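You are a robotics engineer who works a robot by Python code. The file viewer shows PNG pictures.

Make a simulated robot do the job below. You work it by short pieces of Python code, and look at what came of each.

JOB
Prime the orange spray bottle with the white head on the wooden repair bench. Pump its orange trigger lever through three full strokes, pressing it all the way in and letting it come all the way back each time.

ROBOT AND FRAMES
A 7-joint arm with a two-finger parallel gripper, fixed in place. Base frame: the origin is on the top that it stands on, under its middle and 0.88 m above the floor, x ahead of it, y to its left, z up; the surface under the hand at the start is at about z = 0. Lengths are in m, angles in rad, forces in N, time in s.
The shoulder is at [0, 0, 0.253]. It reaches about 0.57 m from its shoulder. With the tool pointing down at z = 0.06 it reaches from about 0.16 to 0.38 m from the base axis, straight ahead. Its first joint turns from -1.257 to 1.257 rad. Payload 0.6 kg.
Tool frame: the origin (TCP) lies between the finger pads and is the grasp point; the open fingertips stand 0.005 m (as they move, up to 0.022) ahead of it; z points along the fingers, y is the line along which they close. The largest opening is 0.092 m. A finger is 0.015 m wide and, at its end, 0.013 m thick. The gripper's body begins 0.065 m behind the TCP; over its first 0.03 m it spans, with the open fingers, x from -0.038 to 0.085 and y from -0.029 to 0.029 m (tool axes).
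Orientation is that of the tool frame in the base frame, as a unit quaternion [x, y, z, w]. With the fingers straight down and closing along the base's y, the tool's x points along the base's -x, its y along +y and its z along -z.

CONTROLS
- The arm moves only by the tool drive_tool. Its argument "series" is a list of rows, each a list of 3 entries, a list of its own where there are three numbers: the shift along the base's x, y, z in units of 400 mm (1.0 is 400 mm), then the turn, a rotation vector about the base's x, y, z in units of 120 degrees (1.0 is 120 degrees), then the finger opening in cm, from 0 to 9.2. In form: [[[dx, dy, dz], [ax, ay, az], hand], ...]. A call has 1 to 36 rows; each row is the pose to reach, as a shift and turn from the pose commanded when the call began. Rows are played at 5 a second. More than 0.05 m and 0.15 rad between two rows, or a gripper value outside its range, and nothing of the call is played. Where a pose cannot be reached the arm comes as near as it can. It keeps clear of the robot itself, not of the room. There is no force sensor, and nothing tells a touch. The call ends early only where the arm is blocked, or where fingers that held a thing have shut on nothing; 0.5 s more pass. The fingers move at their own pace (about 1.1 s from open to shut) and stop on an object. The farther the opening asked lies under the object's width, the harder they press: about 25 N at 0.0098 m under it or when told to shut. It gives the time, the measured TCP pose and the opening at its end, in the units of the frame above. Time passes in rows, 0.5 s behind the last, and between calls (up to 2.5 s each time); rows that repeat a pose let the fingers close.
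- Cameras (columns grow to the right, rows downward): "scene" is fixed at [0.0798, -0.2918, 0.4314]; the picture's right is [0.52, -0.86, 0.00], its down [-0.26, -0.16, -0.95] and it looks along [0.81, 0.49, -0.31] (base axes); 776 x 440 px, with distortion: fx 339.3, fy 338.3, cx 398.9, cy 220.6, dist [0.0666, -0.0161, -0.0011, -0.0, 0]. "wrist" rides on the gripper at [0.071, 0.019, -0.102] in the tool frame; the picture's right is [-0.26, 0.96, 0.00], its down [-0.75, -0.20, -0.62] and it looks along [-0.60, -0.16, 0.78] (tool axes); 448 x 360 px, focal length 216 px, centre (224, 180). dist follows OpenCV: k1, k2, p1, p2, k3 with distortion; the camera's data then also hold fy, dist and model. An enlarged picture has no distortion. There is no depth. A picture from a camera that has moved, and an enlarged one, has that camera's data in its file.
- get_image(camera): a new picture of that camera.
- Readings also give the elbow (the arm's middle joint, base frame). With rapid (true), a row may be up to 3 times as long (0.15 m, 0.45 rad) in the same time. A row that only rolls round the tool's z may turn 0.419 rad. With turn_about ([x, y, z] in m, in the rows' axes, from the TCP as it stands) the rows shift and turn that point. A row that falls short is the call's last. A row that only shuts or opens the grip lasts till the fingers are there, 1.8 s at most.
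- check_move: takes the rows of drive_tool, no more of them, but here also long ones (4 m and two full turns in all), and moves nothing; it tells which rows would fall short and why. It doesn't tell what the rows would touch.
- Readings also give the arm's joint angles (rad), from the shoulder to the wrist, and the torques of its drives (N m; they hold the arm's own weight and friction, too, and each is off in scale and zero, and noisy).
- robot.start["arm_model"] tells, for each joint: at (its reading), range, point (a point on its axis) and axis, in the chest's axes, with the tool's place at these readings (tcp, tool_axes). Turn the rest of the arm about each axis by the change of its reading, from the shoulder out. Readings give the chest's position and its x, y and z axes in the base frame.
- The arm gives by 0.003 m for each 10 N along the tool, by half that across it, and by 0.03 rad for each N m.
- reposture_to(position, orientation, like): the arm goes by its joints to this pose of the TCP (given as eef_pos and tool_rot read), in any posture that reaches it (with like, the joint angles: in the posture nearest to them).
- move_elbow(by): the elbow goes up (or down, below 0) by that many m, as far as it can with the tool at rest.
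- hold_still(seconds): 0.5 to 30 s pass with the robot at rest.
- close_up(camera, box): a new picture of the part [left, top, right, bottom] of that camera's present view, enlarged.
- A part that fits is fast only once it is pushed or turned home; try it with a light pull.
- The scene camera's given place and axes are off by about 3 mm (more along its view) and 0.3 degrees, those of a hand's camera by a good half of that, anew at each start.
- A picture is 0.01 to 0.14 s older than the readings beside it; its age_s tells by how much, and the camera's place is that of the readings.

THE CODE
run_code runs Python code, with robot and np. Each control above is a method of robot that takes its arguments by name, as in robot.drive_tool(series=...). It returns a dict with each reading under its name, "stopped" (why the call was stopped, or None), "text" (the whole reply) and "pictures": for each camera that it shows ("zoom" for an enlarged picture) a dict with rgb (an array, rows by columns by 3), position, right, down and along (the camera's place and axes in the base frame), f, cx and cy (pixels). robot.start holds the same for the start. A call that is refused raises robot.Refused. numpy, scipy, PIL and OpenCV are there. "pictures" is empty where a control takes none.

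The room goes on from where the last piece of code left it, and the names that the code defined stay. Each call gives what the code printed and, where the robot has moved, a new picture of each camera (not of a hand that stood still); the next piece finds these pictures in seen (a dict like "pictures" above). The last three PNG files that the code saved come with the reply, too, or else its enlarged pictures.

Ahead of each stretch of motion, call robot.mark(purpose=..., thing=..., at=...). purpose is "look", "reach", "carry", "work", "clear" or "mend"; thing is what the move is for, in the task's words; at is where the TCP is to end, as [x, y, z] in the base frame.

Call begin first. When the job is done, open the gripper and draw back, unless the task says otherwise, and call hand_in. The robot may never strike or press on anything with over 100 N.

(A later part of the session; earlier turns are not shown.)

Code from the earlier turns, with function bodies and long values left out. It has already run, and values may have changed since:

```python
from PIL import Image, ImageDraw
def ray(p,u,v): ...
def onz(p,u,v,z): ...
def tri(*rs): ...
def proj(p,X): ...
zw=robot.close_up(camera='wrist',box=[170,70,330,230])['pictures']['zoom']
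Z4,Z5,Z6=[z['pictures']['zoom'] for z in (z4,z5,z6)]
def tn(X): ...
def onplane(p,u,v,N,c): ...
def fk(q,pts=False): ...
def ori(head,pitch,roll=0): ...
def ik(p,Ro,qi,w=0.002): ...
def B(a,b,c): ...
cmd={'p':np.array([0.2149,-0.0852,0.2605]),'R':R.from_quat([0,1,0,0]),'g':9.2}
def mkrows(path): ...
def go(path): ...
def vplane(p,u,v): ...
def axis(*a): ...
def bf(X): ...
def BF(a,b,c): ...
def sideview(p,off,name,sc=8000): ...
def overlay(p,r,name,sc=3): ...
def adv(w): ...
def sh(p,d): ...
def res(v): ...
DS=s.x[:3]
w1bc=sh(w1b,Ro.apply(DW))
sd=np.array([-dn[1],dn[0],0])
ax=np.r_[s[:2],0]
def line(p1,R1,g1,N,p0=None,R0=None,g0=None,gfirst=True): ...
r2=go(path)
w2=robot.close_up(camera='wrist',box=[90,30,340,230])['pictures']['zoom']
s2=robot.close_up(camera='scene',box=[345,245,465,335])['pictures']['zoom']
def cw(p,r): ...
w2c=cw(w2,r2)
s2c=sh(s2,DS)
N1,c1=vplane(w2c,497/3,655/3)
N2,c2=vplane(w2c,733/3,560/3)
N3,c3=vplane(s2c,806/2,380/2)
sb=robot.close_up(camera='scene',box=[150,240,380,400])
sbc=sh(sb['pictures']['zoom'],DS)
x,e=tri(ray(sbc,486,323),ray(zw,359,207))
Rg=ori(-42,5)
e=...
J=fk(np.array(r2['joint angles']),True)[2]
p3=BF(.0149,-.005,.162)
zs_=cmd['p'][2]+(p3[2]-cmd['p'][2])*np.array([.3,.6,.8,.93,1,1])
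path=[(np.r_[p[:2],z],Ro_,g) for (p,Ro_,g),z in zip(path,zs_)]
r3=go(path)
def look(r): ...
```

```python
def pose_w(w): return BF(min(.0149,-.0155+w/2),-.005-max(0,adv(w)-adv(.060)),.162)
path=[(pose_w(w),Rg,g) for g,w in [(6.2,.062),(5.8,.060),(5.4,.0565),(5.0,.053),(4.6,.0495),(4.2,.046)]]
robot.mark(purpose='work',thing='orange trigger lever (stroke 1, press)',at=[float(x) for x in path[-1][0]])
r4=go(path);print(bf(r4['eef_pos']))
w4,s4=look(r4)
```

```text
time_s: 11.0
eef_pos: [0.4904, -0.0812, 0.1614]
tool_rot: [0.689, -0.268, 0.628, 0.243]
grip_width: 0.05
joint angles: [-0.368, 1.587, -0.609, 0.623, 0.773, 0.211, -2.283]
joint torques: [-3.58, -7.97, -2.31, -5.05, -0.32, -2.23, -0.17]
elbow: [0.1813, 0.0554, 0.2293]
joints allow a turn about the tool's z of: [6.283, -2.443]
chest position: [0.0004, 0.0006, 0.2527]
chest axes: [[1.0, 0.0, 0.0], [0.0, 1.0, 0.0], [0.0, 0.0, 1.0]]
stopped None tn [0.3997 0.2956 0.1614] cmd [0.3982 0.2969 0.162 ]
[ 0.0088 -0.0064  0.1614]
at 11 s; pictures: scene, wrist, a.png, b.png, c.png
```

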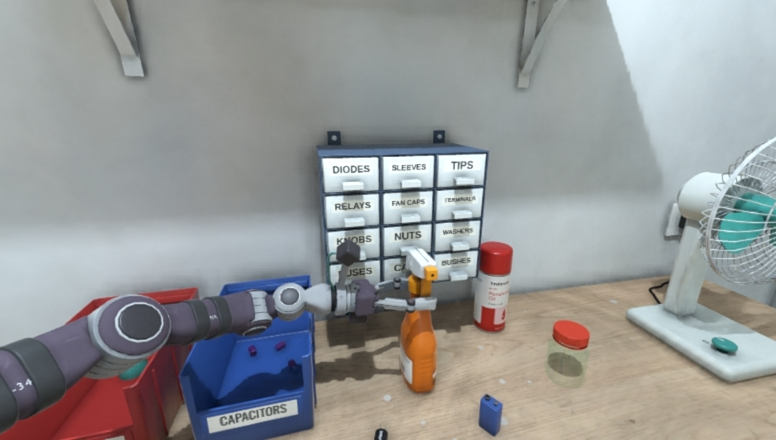

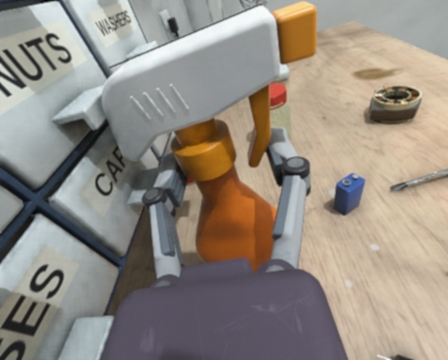

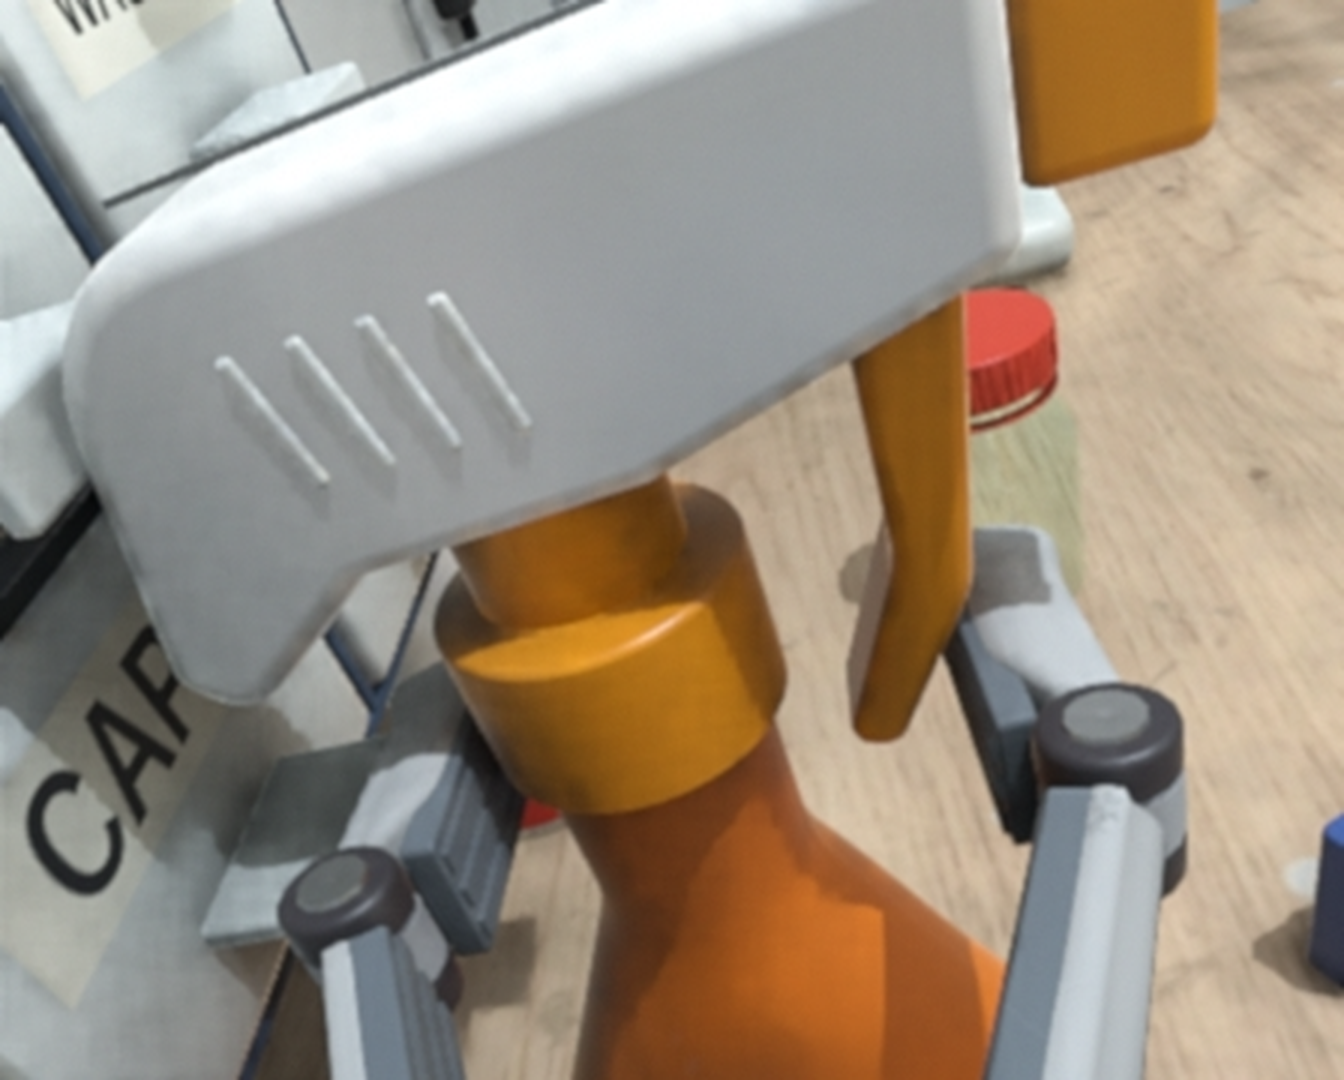

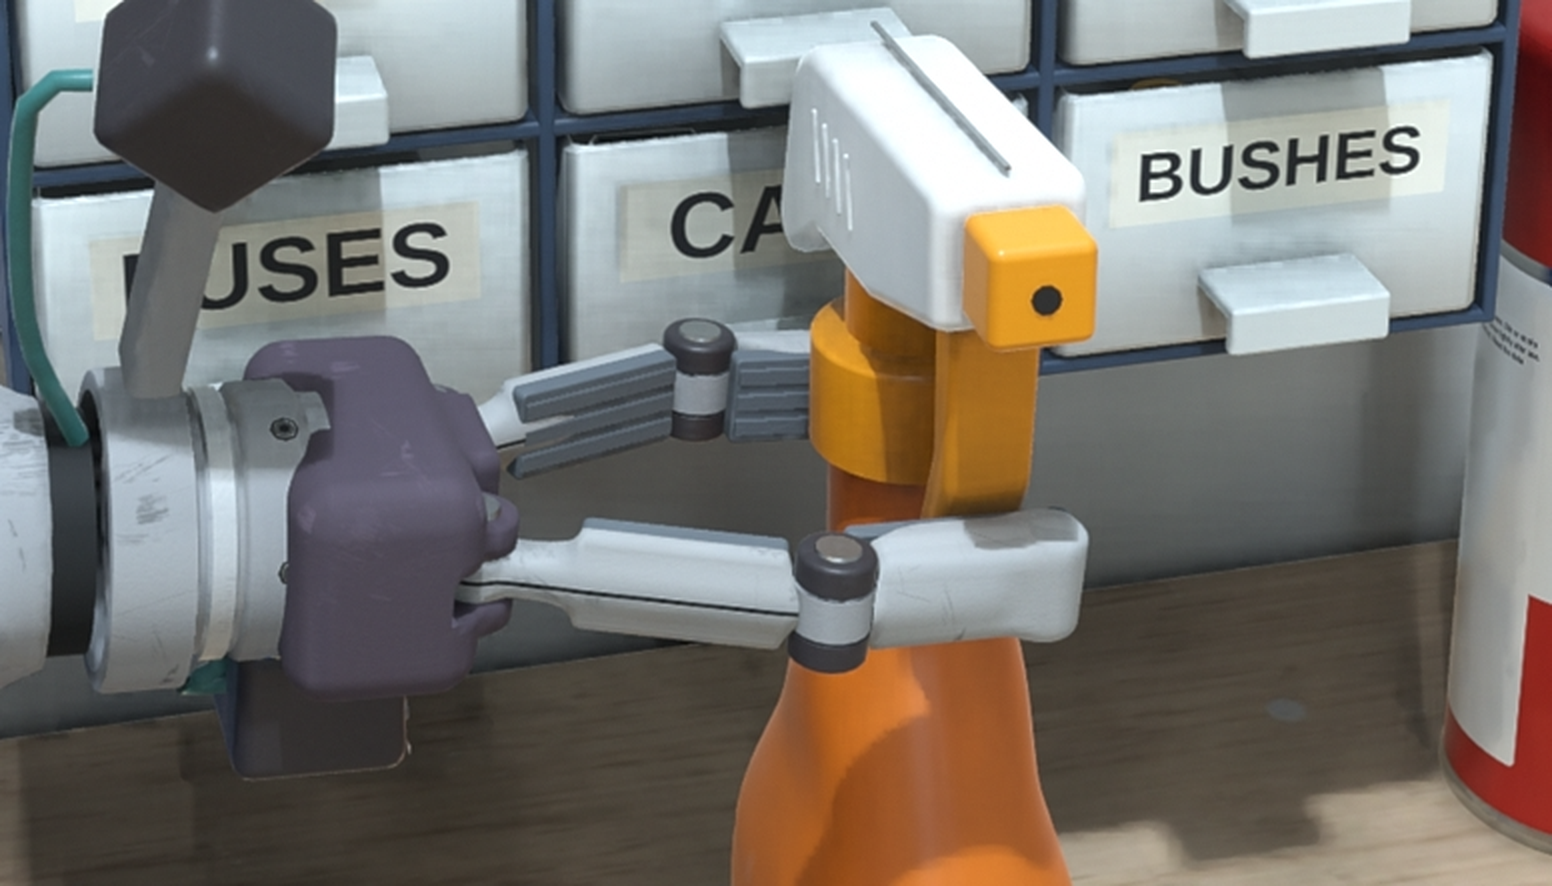

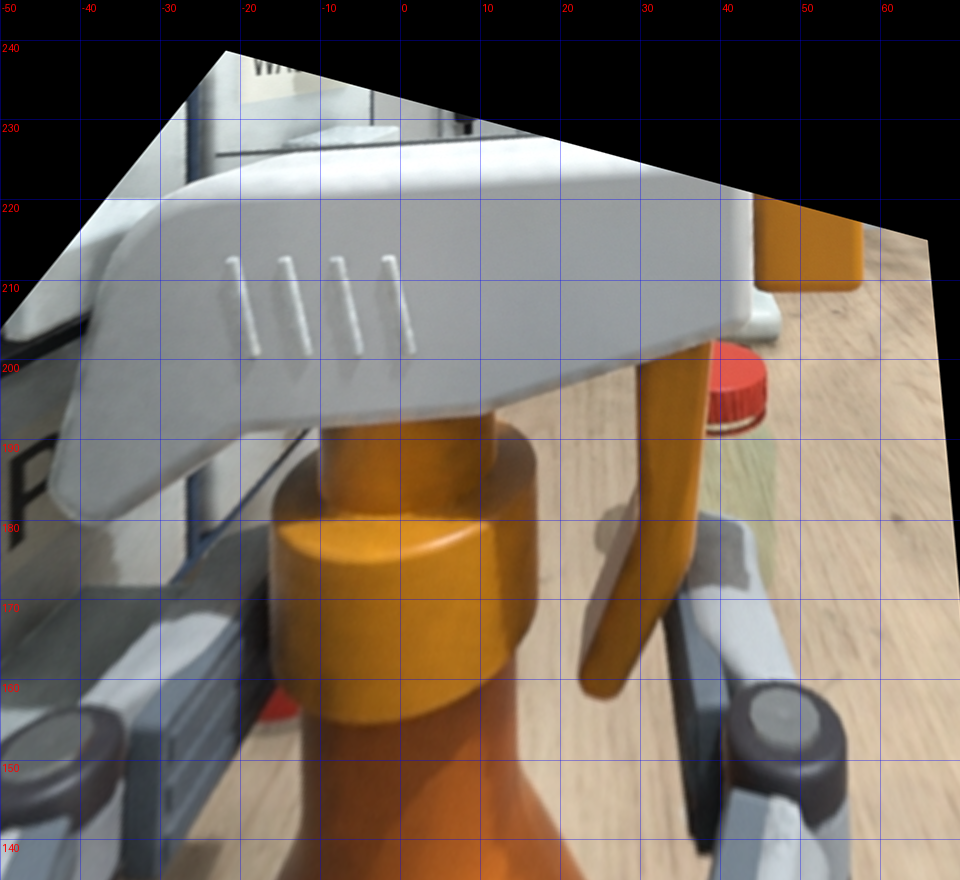

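```python
p5=BF(.012,-.0075,.162)
path=[(cmd['p']+(p5-cmd['p'])*k,Rg,g) for k,g in [(.5,3.8),(1,3.4),(1,3.0)]]
robot.mark(purpose='work',thing='orange trigger lever (stroke 1, press)',at=[float(x) for x in p5])
r5=go(path);print(bf(r5['eef_pos']))
w5,s5=look(r5)
```

```text
time_s: 12.1
eef_pos: [0.4872, -0.0817, 0.1623]
tool_rot: [0.687, -0.263, 0.633, 0.241]
grip_width: 0.05
joint angles: [-0.382, 1.555, -0.588, 0.703, 0.777, 0.152, -2.265]
joint torques: [0.08, -6.77, -2.0, -2.24, 1.08, -0.62, 0.01]
elbow: [0.1807, 0.0584, 0.2383]
joints allow a turn about the tool's z of: [6.283, -2.443]
chest position: [0.0004, 0.0006, 0.2527]
chest axes: [[1.0, 0.0, 0.0], [0.0, 1.0, 0.0], [0.0, 0.0, 1.0]]
stopped None tn [0.3978 0.2929 0.1623] cmd [0.3987 0.2924 0.162 ]
[ 0.0114 -0.0084  0.1623]
at 12 s; pictures: scene, wrist, a.png, b.png, c.png
```

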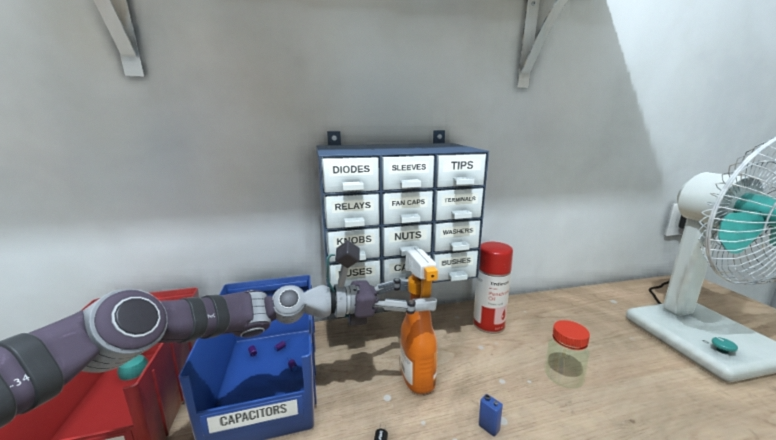

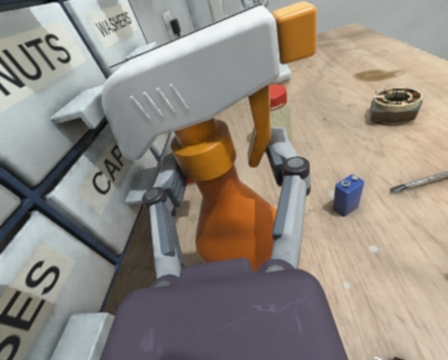

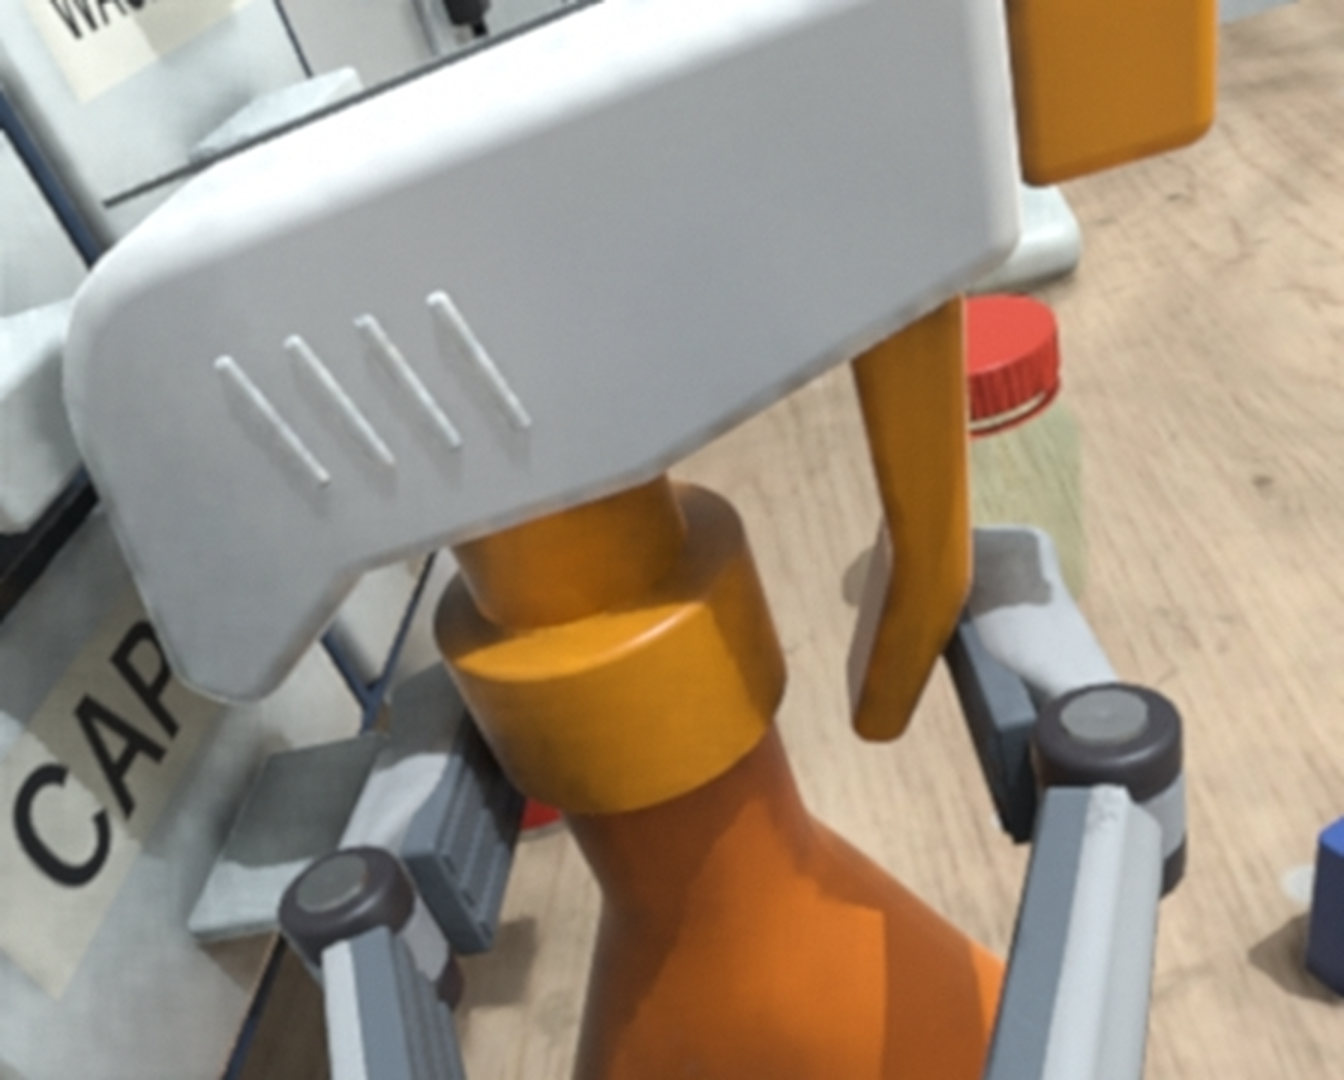

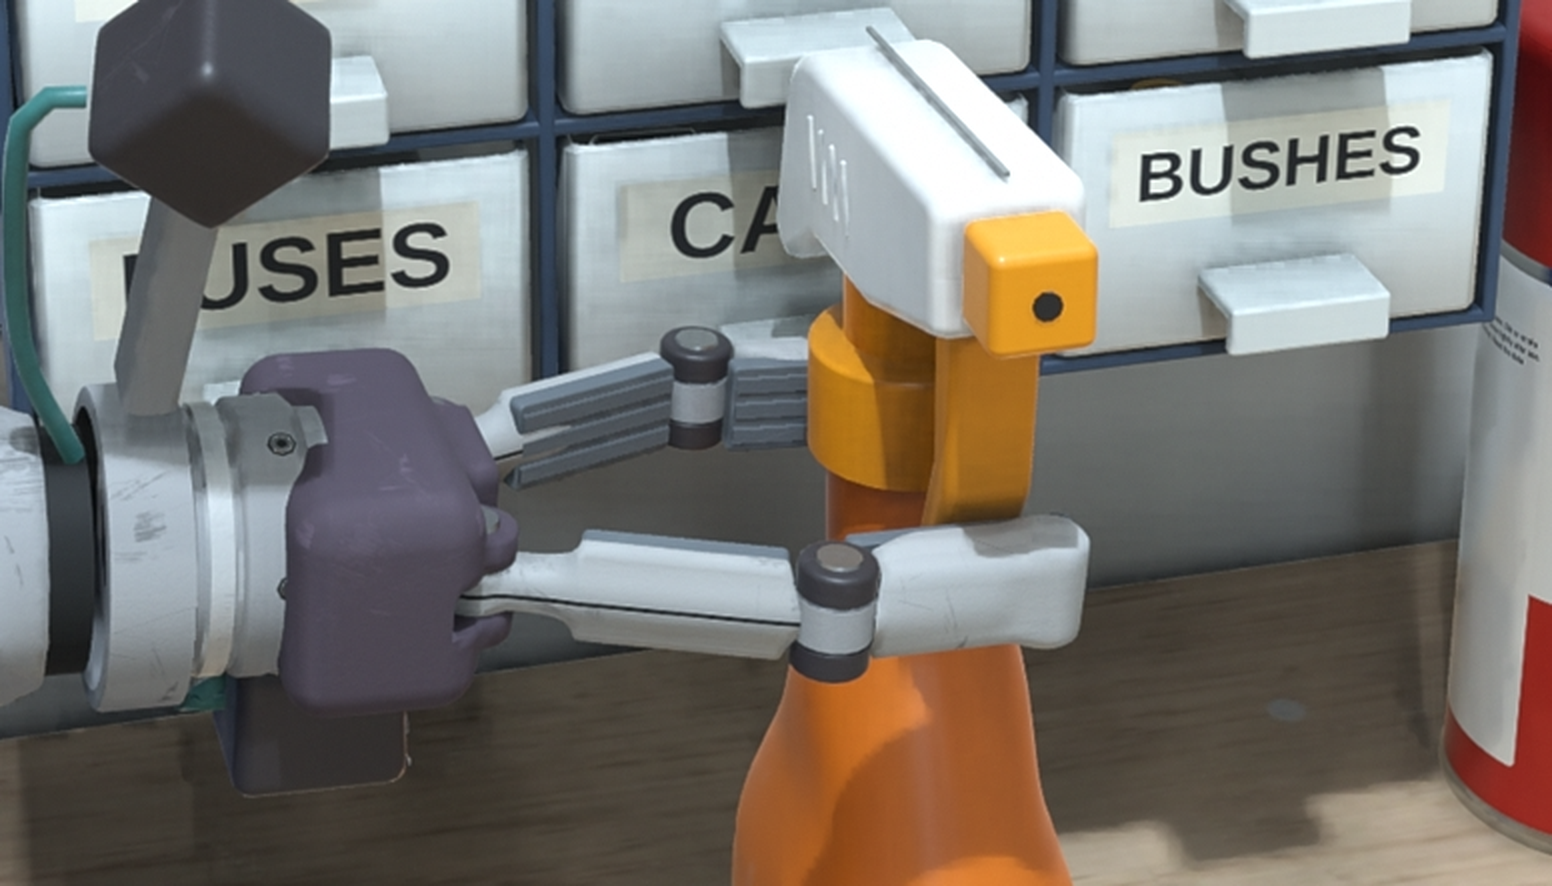

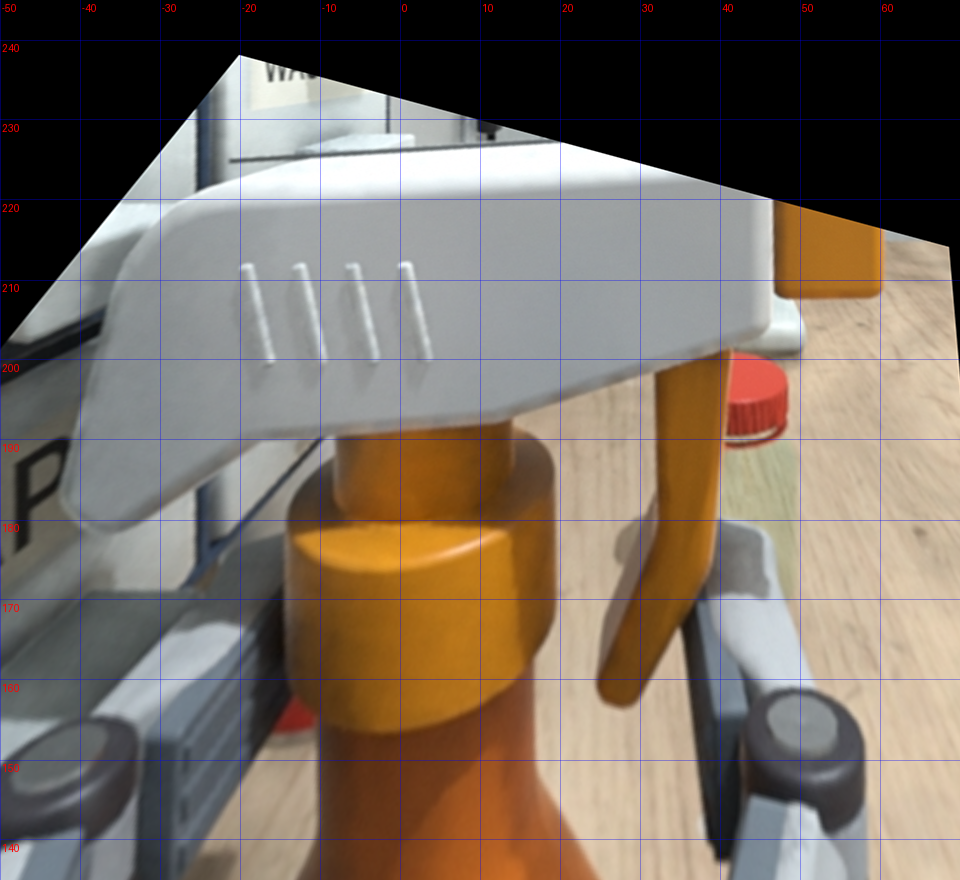

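```python
robot.mark(purpose='work',thing='orange trigger lever (stroke 1, let it come back)',at=[float(x) for x in p5])
r6=go([(p5,Rg,4.7)]);print(bf(r6['eef_pos']))
w6,s6=look(r6)
import os
os.remove('b.png')
```

```text
time_s: 12.7
eef_pos: [0.4856, -0.0832, 0.1618]
tool_rot: [0.687, -0.265, 0.633, 0.24]
grip_width: 0.0516
joint angles: [-0.384, 1.548, -0.583, 0.721, 0.778, 0.14, -2.258]
joint torques: [-0.13, -6.43, -1.79, -2.0, 0.91, -0.48, -0.1]
elbow: [0.18, 0.0608, 0.2373]
joints allow a turn about the tool's z of: [6.283, -2.443]
chest position: [0.0004, 0.0006, 0.2527]
chest axes: [[1.0, 0.0, 0.0], [0.0, 1.0, 0.0], [0.0, 0.0, 1.0]]
stopped None tn [0.3978 0.2907 0.1618] cmd [0.3987 0.2924 0.162 ]
[ 0.0136 -0.0084  0.1618]
at 13 s; pictures: scene, wrist, a.png, c.png
```

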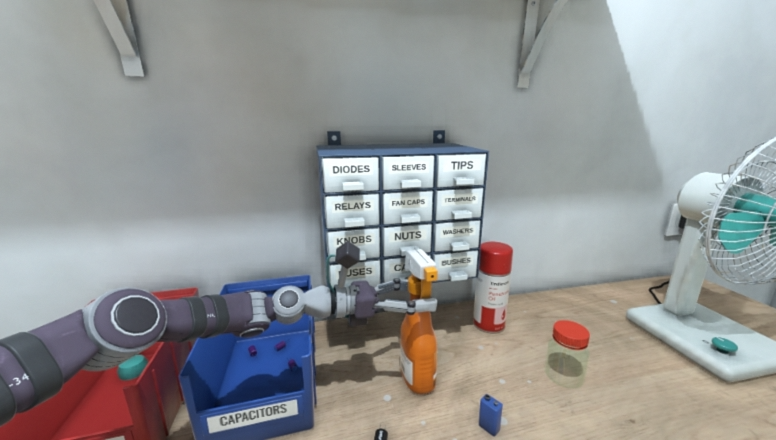

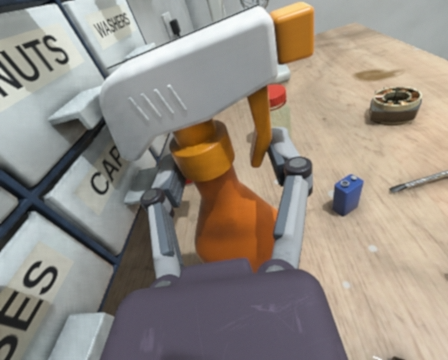

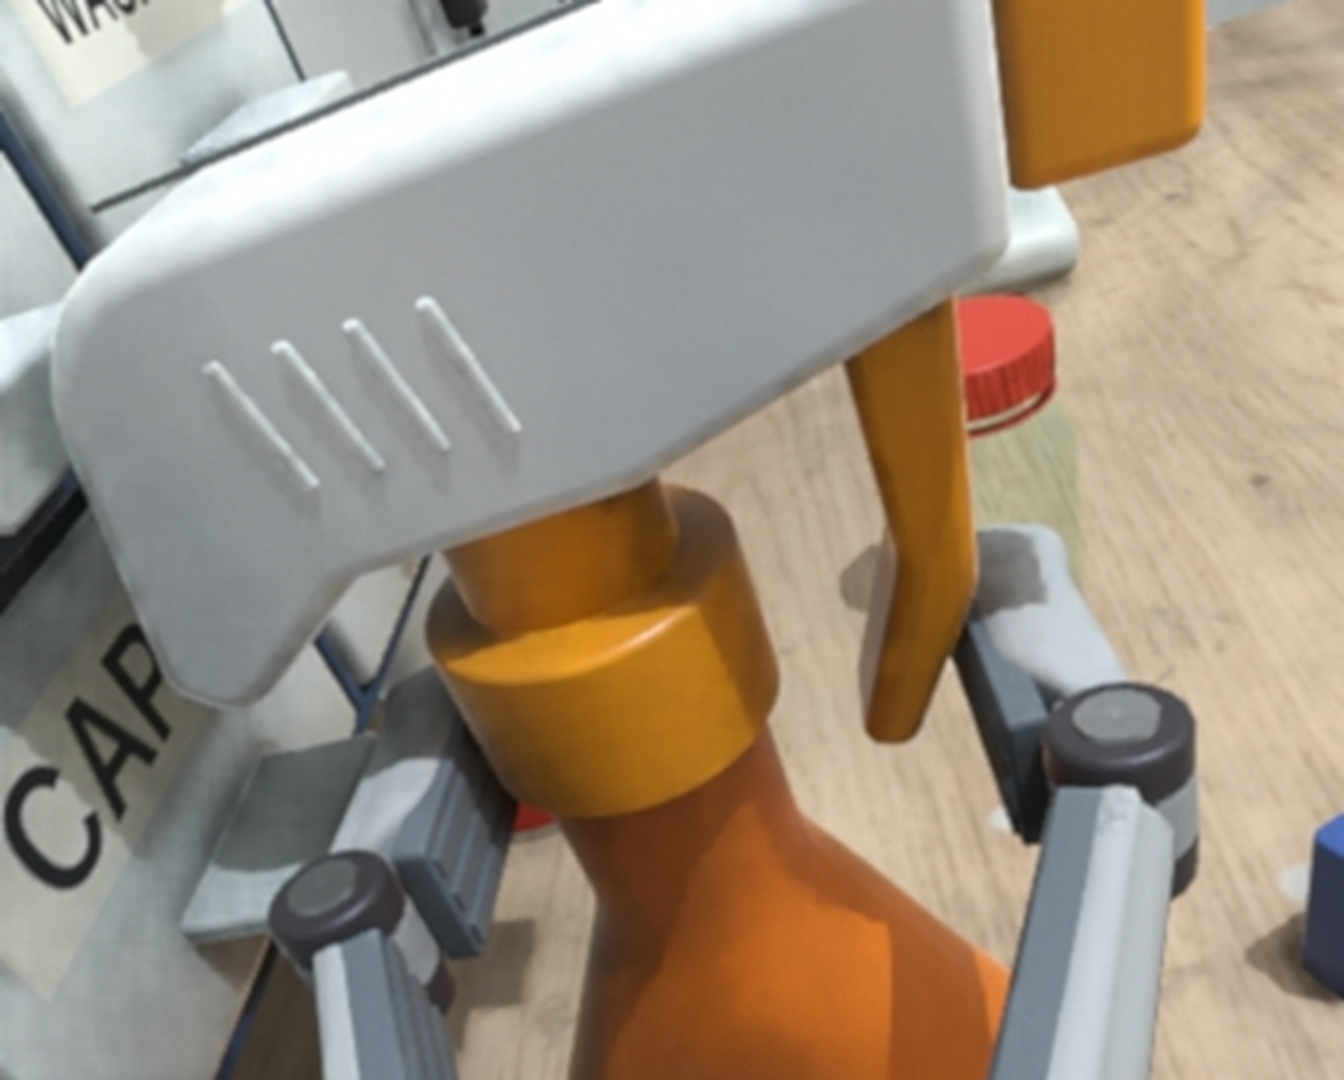

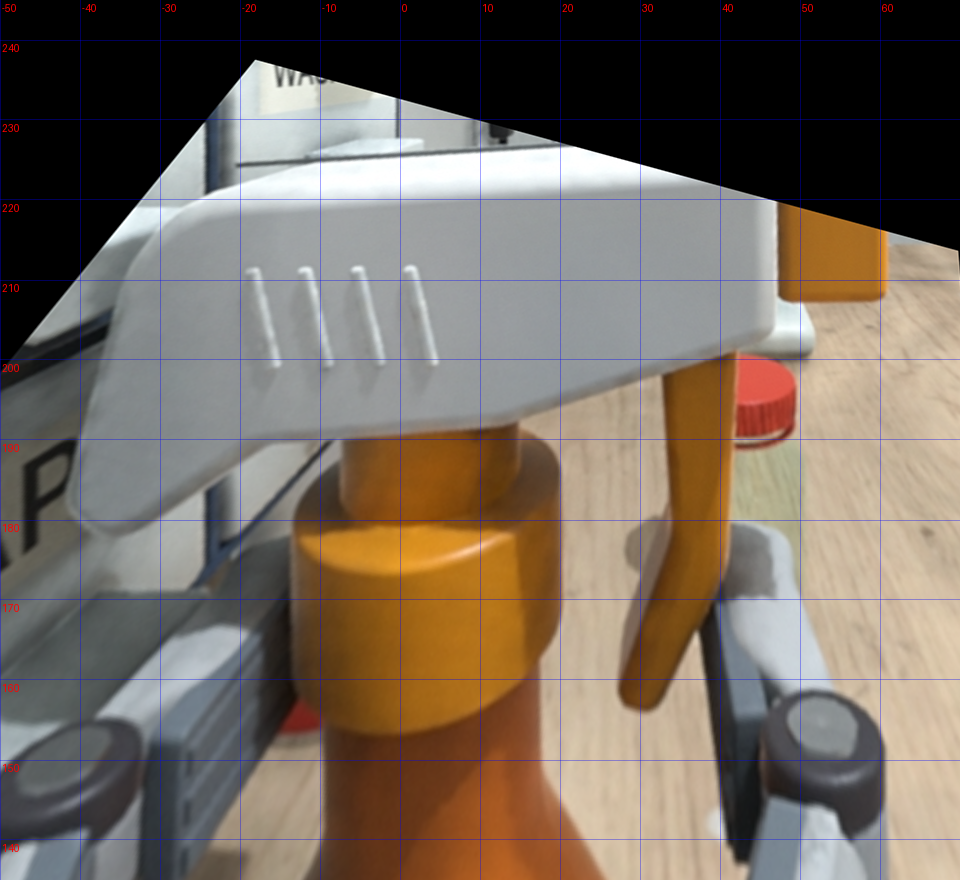

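```python
p7=BF(.020,-.0055,.162)
path=[(p5+(p7-p5)*k,Rg,g) for k,g in [(.25,5.2),(.5,5.7),(.75,6.2),(.95,6.6),(1,7.0)]]
robot.mark(purpose='work',thing='orange trigger lever (stroke 1, let it come back)',at=[float(x) for x in p7])
r7=go(path);print(bf(r7['eef_pos']))
w7,s7=look(r7)
```

```text
time_s: 13.9
eef_pos: [0.4837, -0.0891, 0.1635]
tool_rot: [0.687, -0.264, 0.632, 0.242]
grip_width: 0.0707
joint angles: [-0.393, 1.501, -0.567, 0.815, 0.775, 0.091, -2.244]
joint torques: [-0.39, -6.38, -1.51, -1.66, 0.89, -0.43, 0.03]
elbow: [0.1795, 0.0631, 0.2496]
joints allow a turn about the tool's z of: [6.283, -2.443]
chest position: [0.0004, 0.0006, 0.2527]
chest axes: [[1.0, 0.0, 0.0], [0.0, 1.0, 0.0], [0.0, 0.0, 1.0]]
stopped None tn [0.4007 0.2852 0.1635] cmd [0.4008 0.2844 0.162 ]
[ 0.0192 -0.0056  0.1635]
at 14 s; pictures: scene, wrist, a.png, b.png, c.png
```

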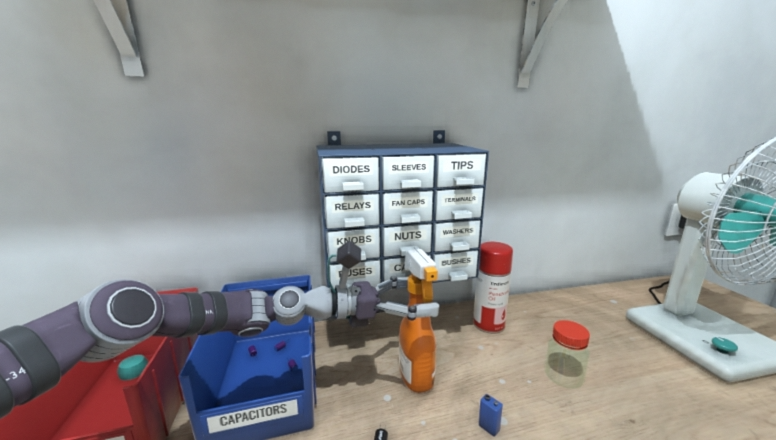

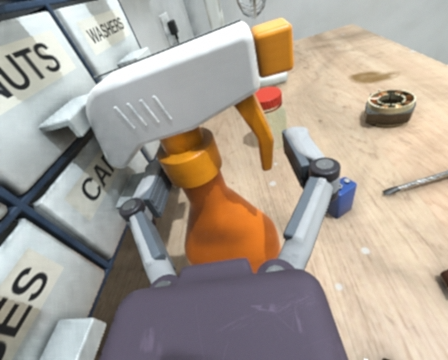

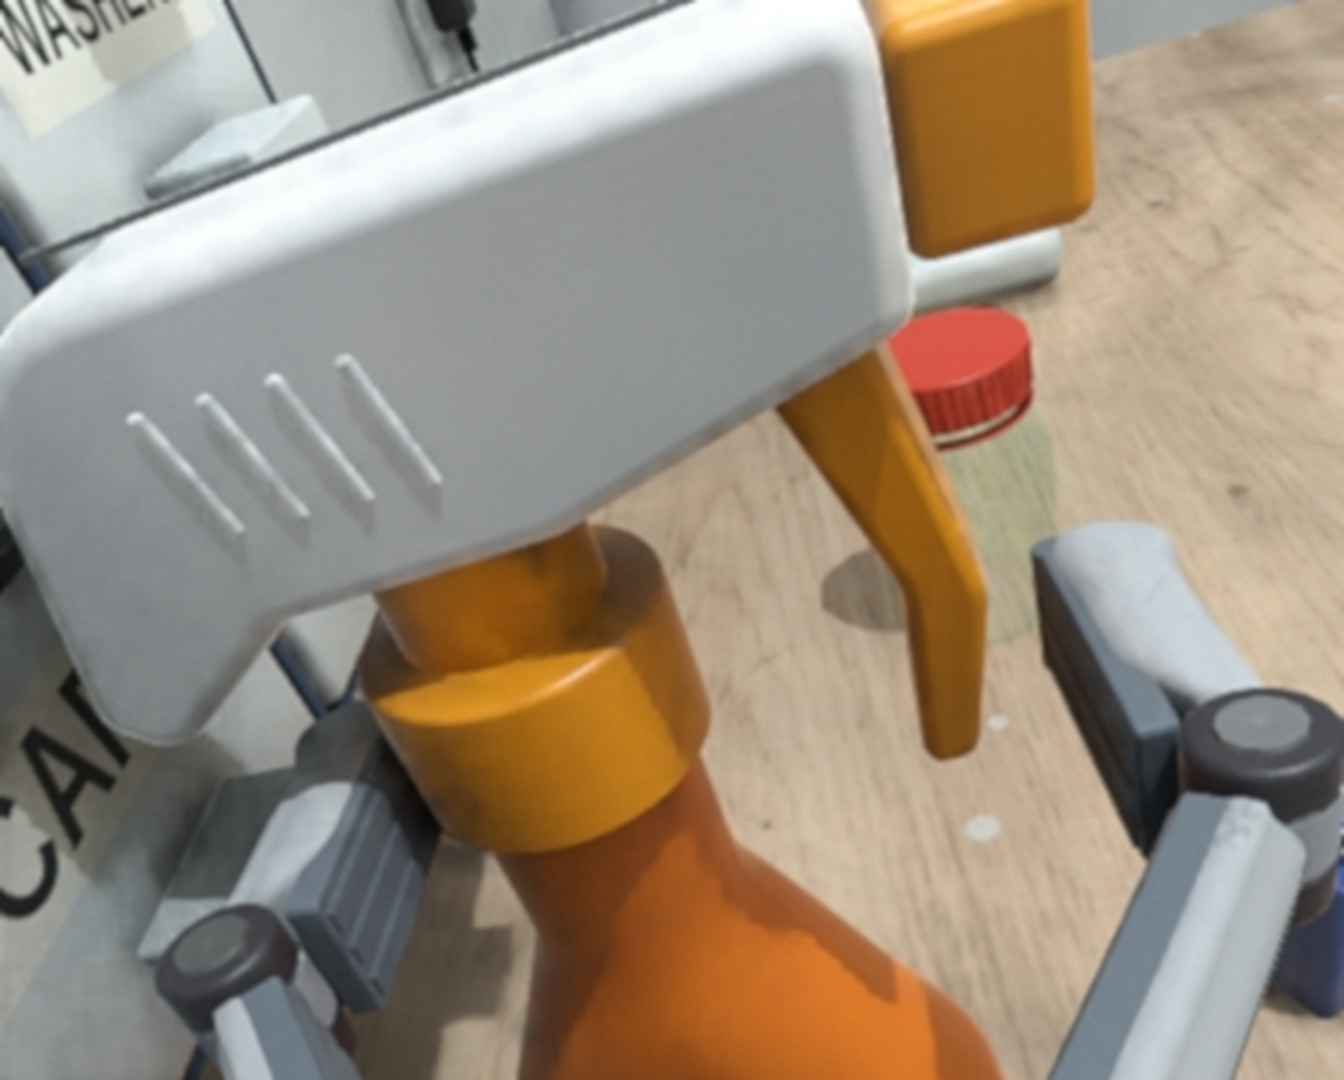

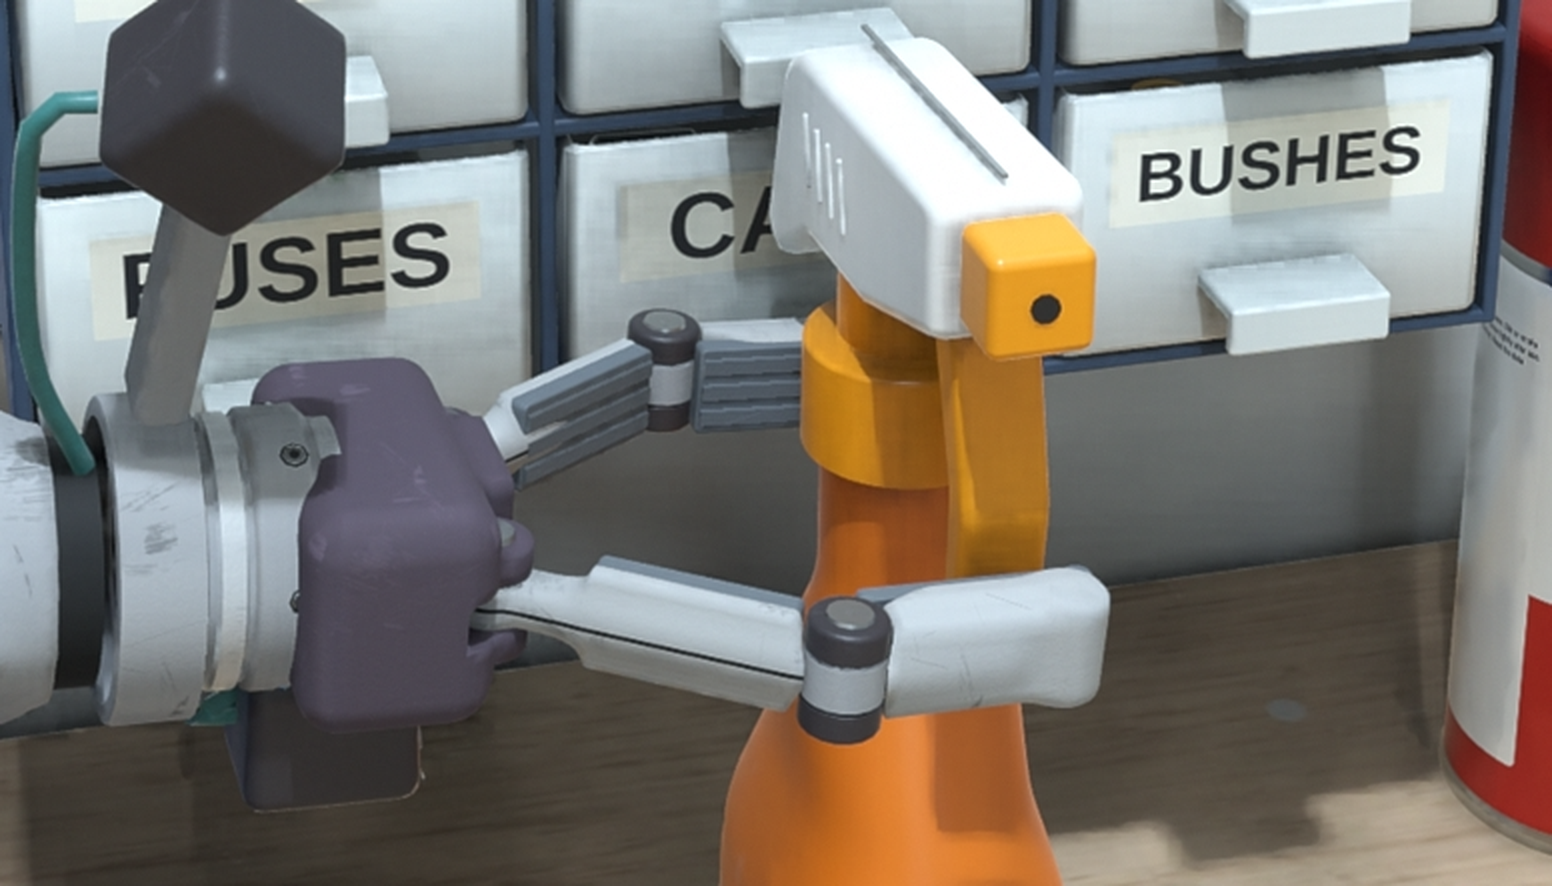

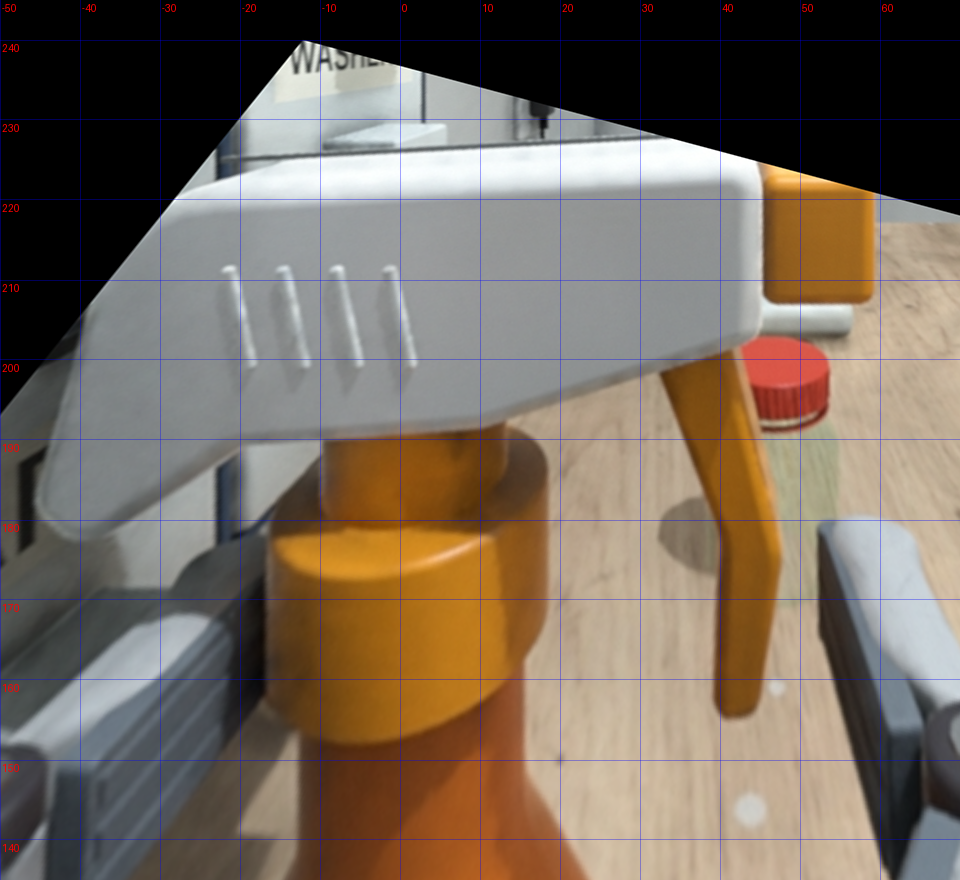

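```python
w7b,s7b=look(r7)
sbase=robot.close_up(camera='scene',box=[380,300,460,400])['pictures']['zoom']
Image.fromarray(np.vstack([Z5['rgb'],sbase['rgb']])).save('a.png')
```

```text
at 14 s; pictures: b.png, c.png, a.png
```

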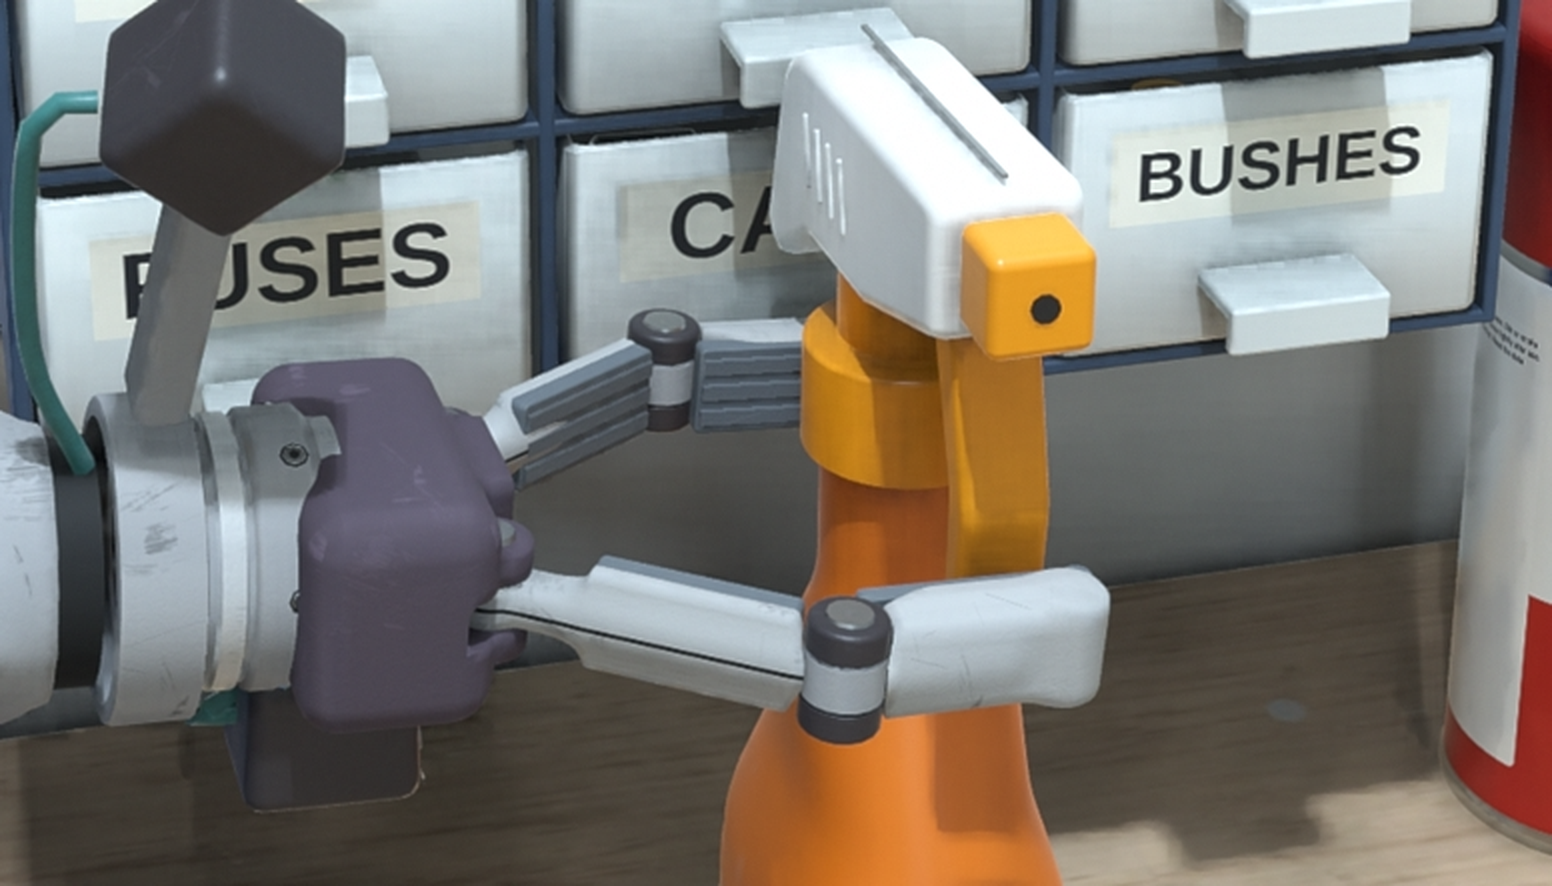

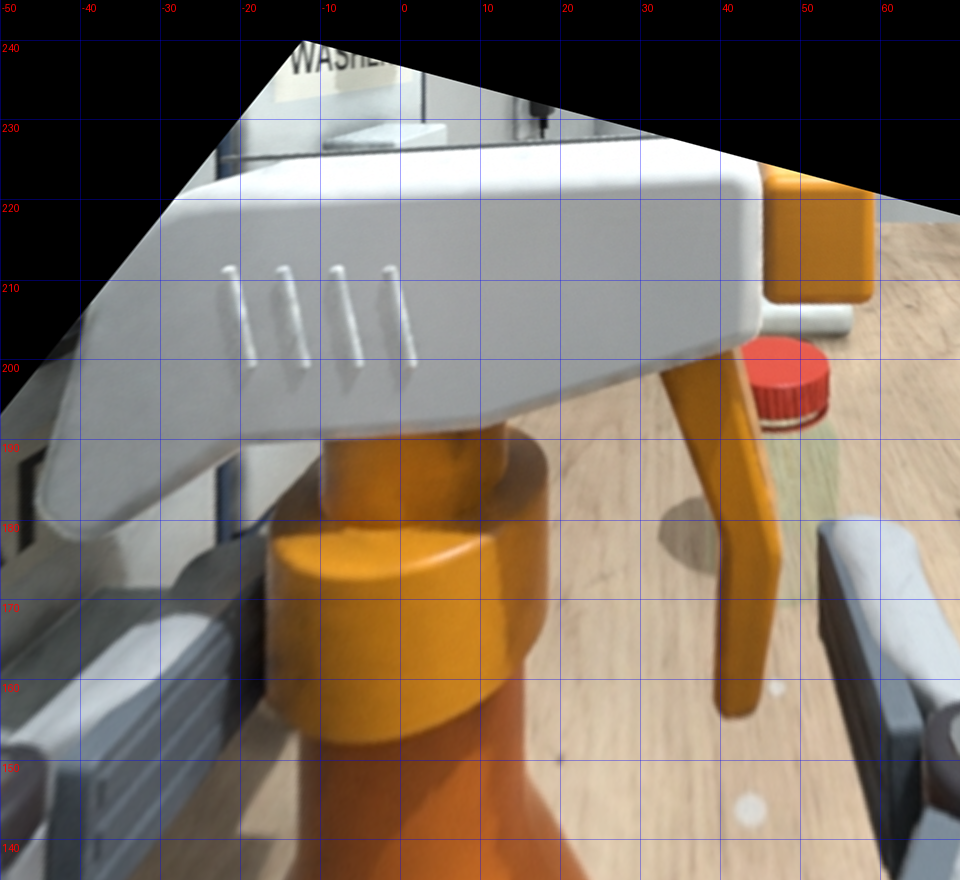

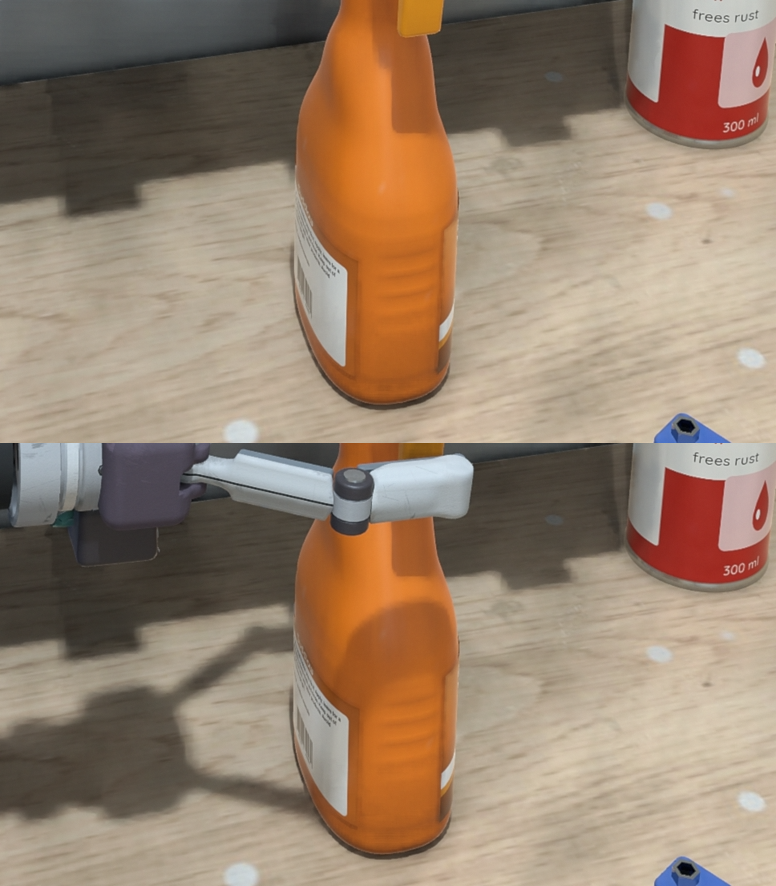

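```python
Rg2=ori(-42,5,2);zg=.160
def press(first_R=None):
    rows=[(.0195,-.0057,6.6),(.019,-.006,6.2),(.018,-.0065,5.7),(.016,-.0075,5.2),(.0145,-.0082,4.7),(.0138,-.0085,4.2),(.0138,-.0085,3.5)]
    return [(BF(a,b,zg),Rg2,g) for a,b,g in rows]
path=press()
robot.mark(purpose='work',thing='orange trigger lever (stroke 2, press)',at=[float(x) for x in path[-1][0]])
r8=go(path);print(bf(r8['eef_pos']))
w8,s8=look(r8)
```

```text
time_s: 16.3
eef_pos: [0.4845, -0.0823, 0.1615]
tool_rot: [0.684, -0.275, 0.636, 0.228]
grip_width: 0.0492
joint angles: [-0.389, 1.531, -0.565, 0.754, 0.782, 0.12, -2.227]
joint torques: [0.01, -5.85, -1.64, -1.6, 0.74, -0.3, -0.18]
elbow: [0.1818, 0.0623, 0.2413]
joints allow a turn about the tool's z of: [6.283, -2.443]
chest position: [0.0004, 0.0006, 0.2527]
chest axes: [[1.0, 0.0, 0.0], [0.0, 1.0, 0.0], [0.0, 0.0, 1.0]]
stopped None tn [0.3963 0.2906 0.1615] cmd [0.3977 0.2905 0.16  ]
[ 0.0138 -0.0098  0.1615]
at 16 s; pictures: scene, wrist, a.png, b.png, c.png
```

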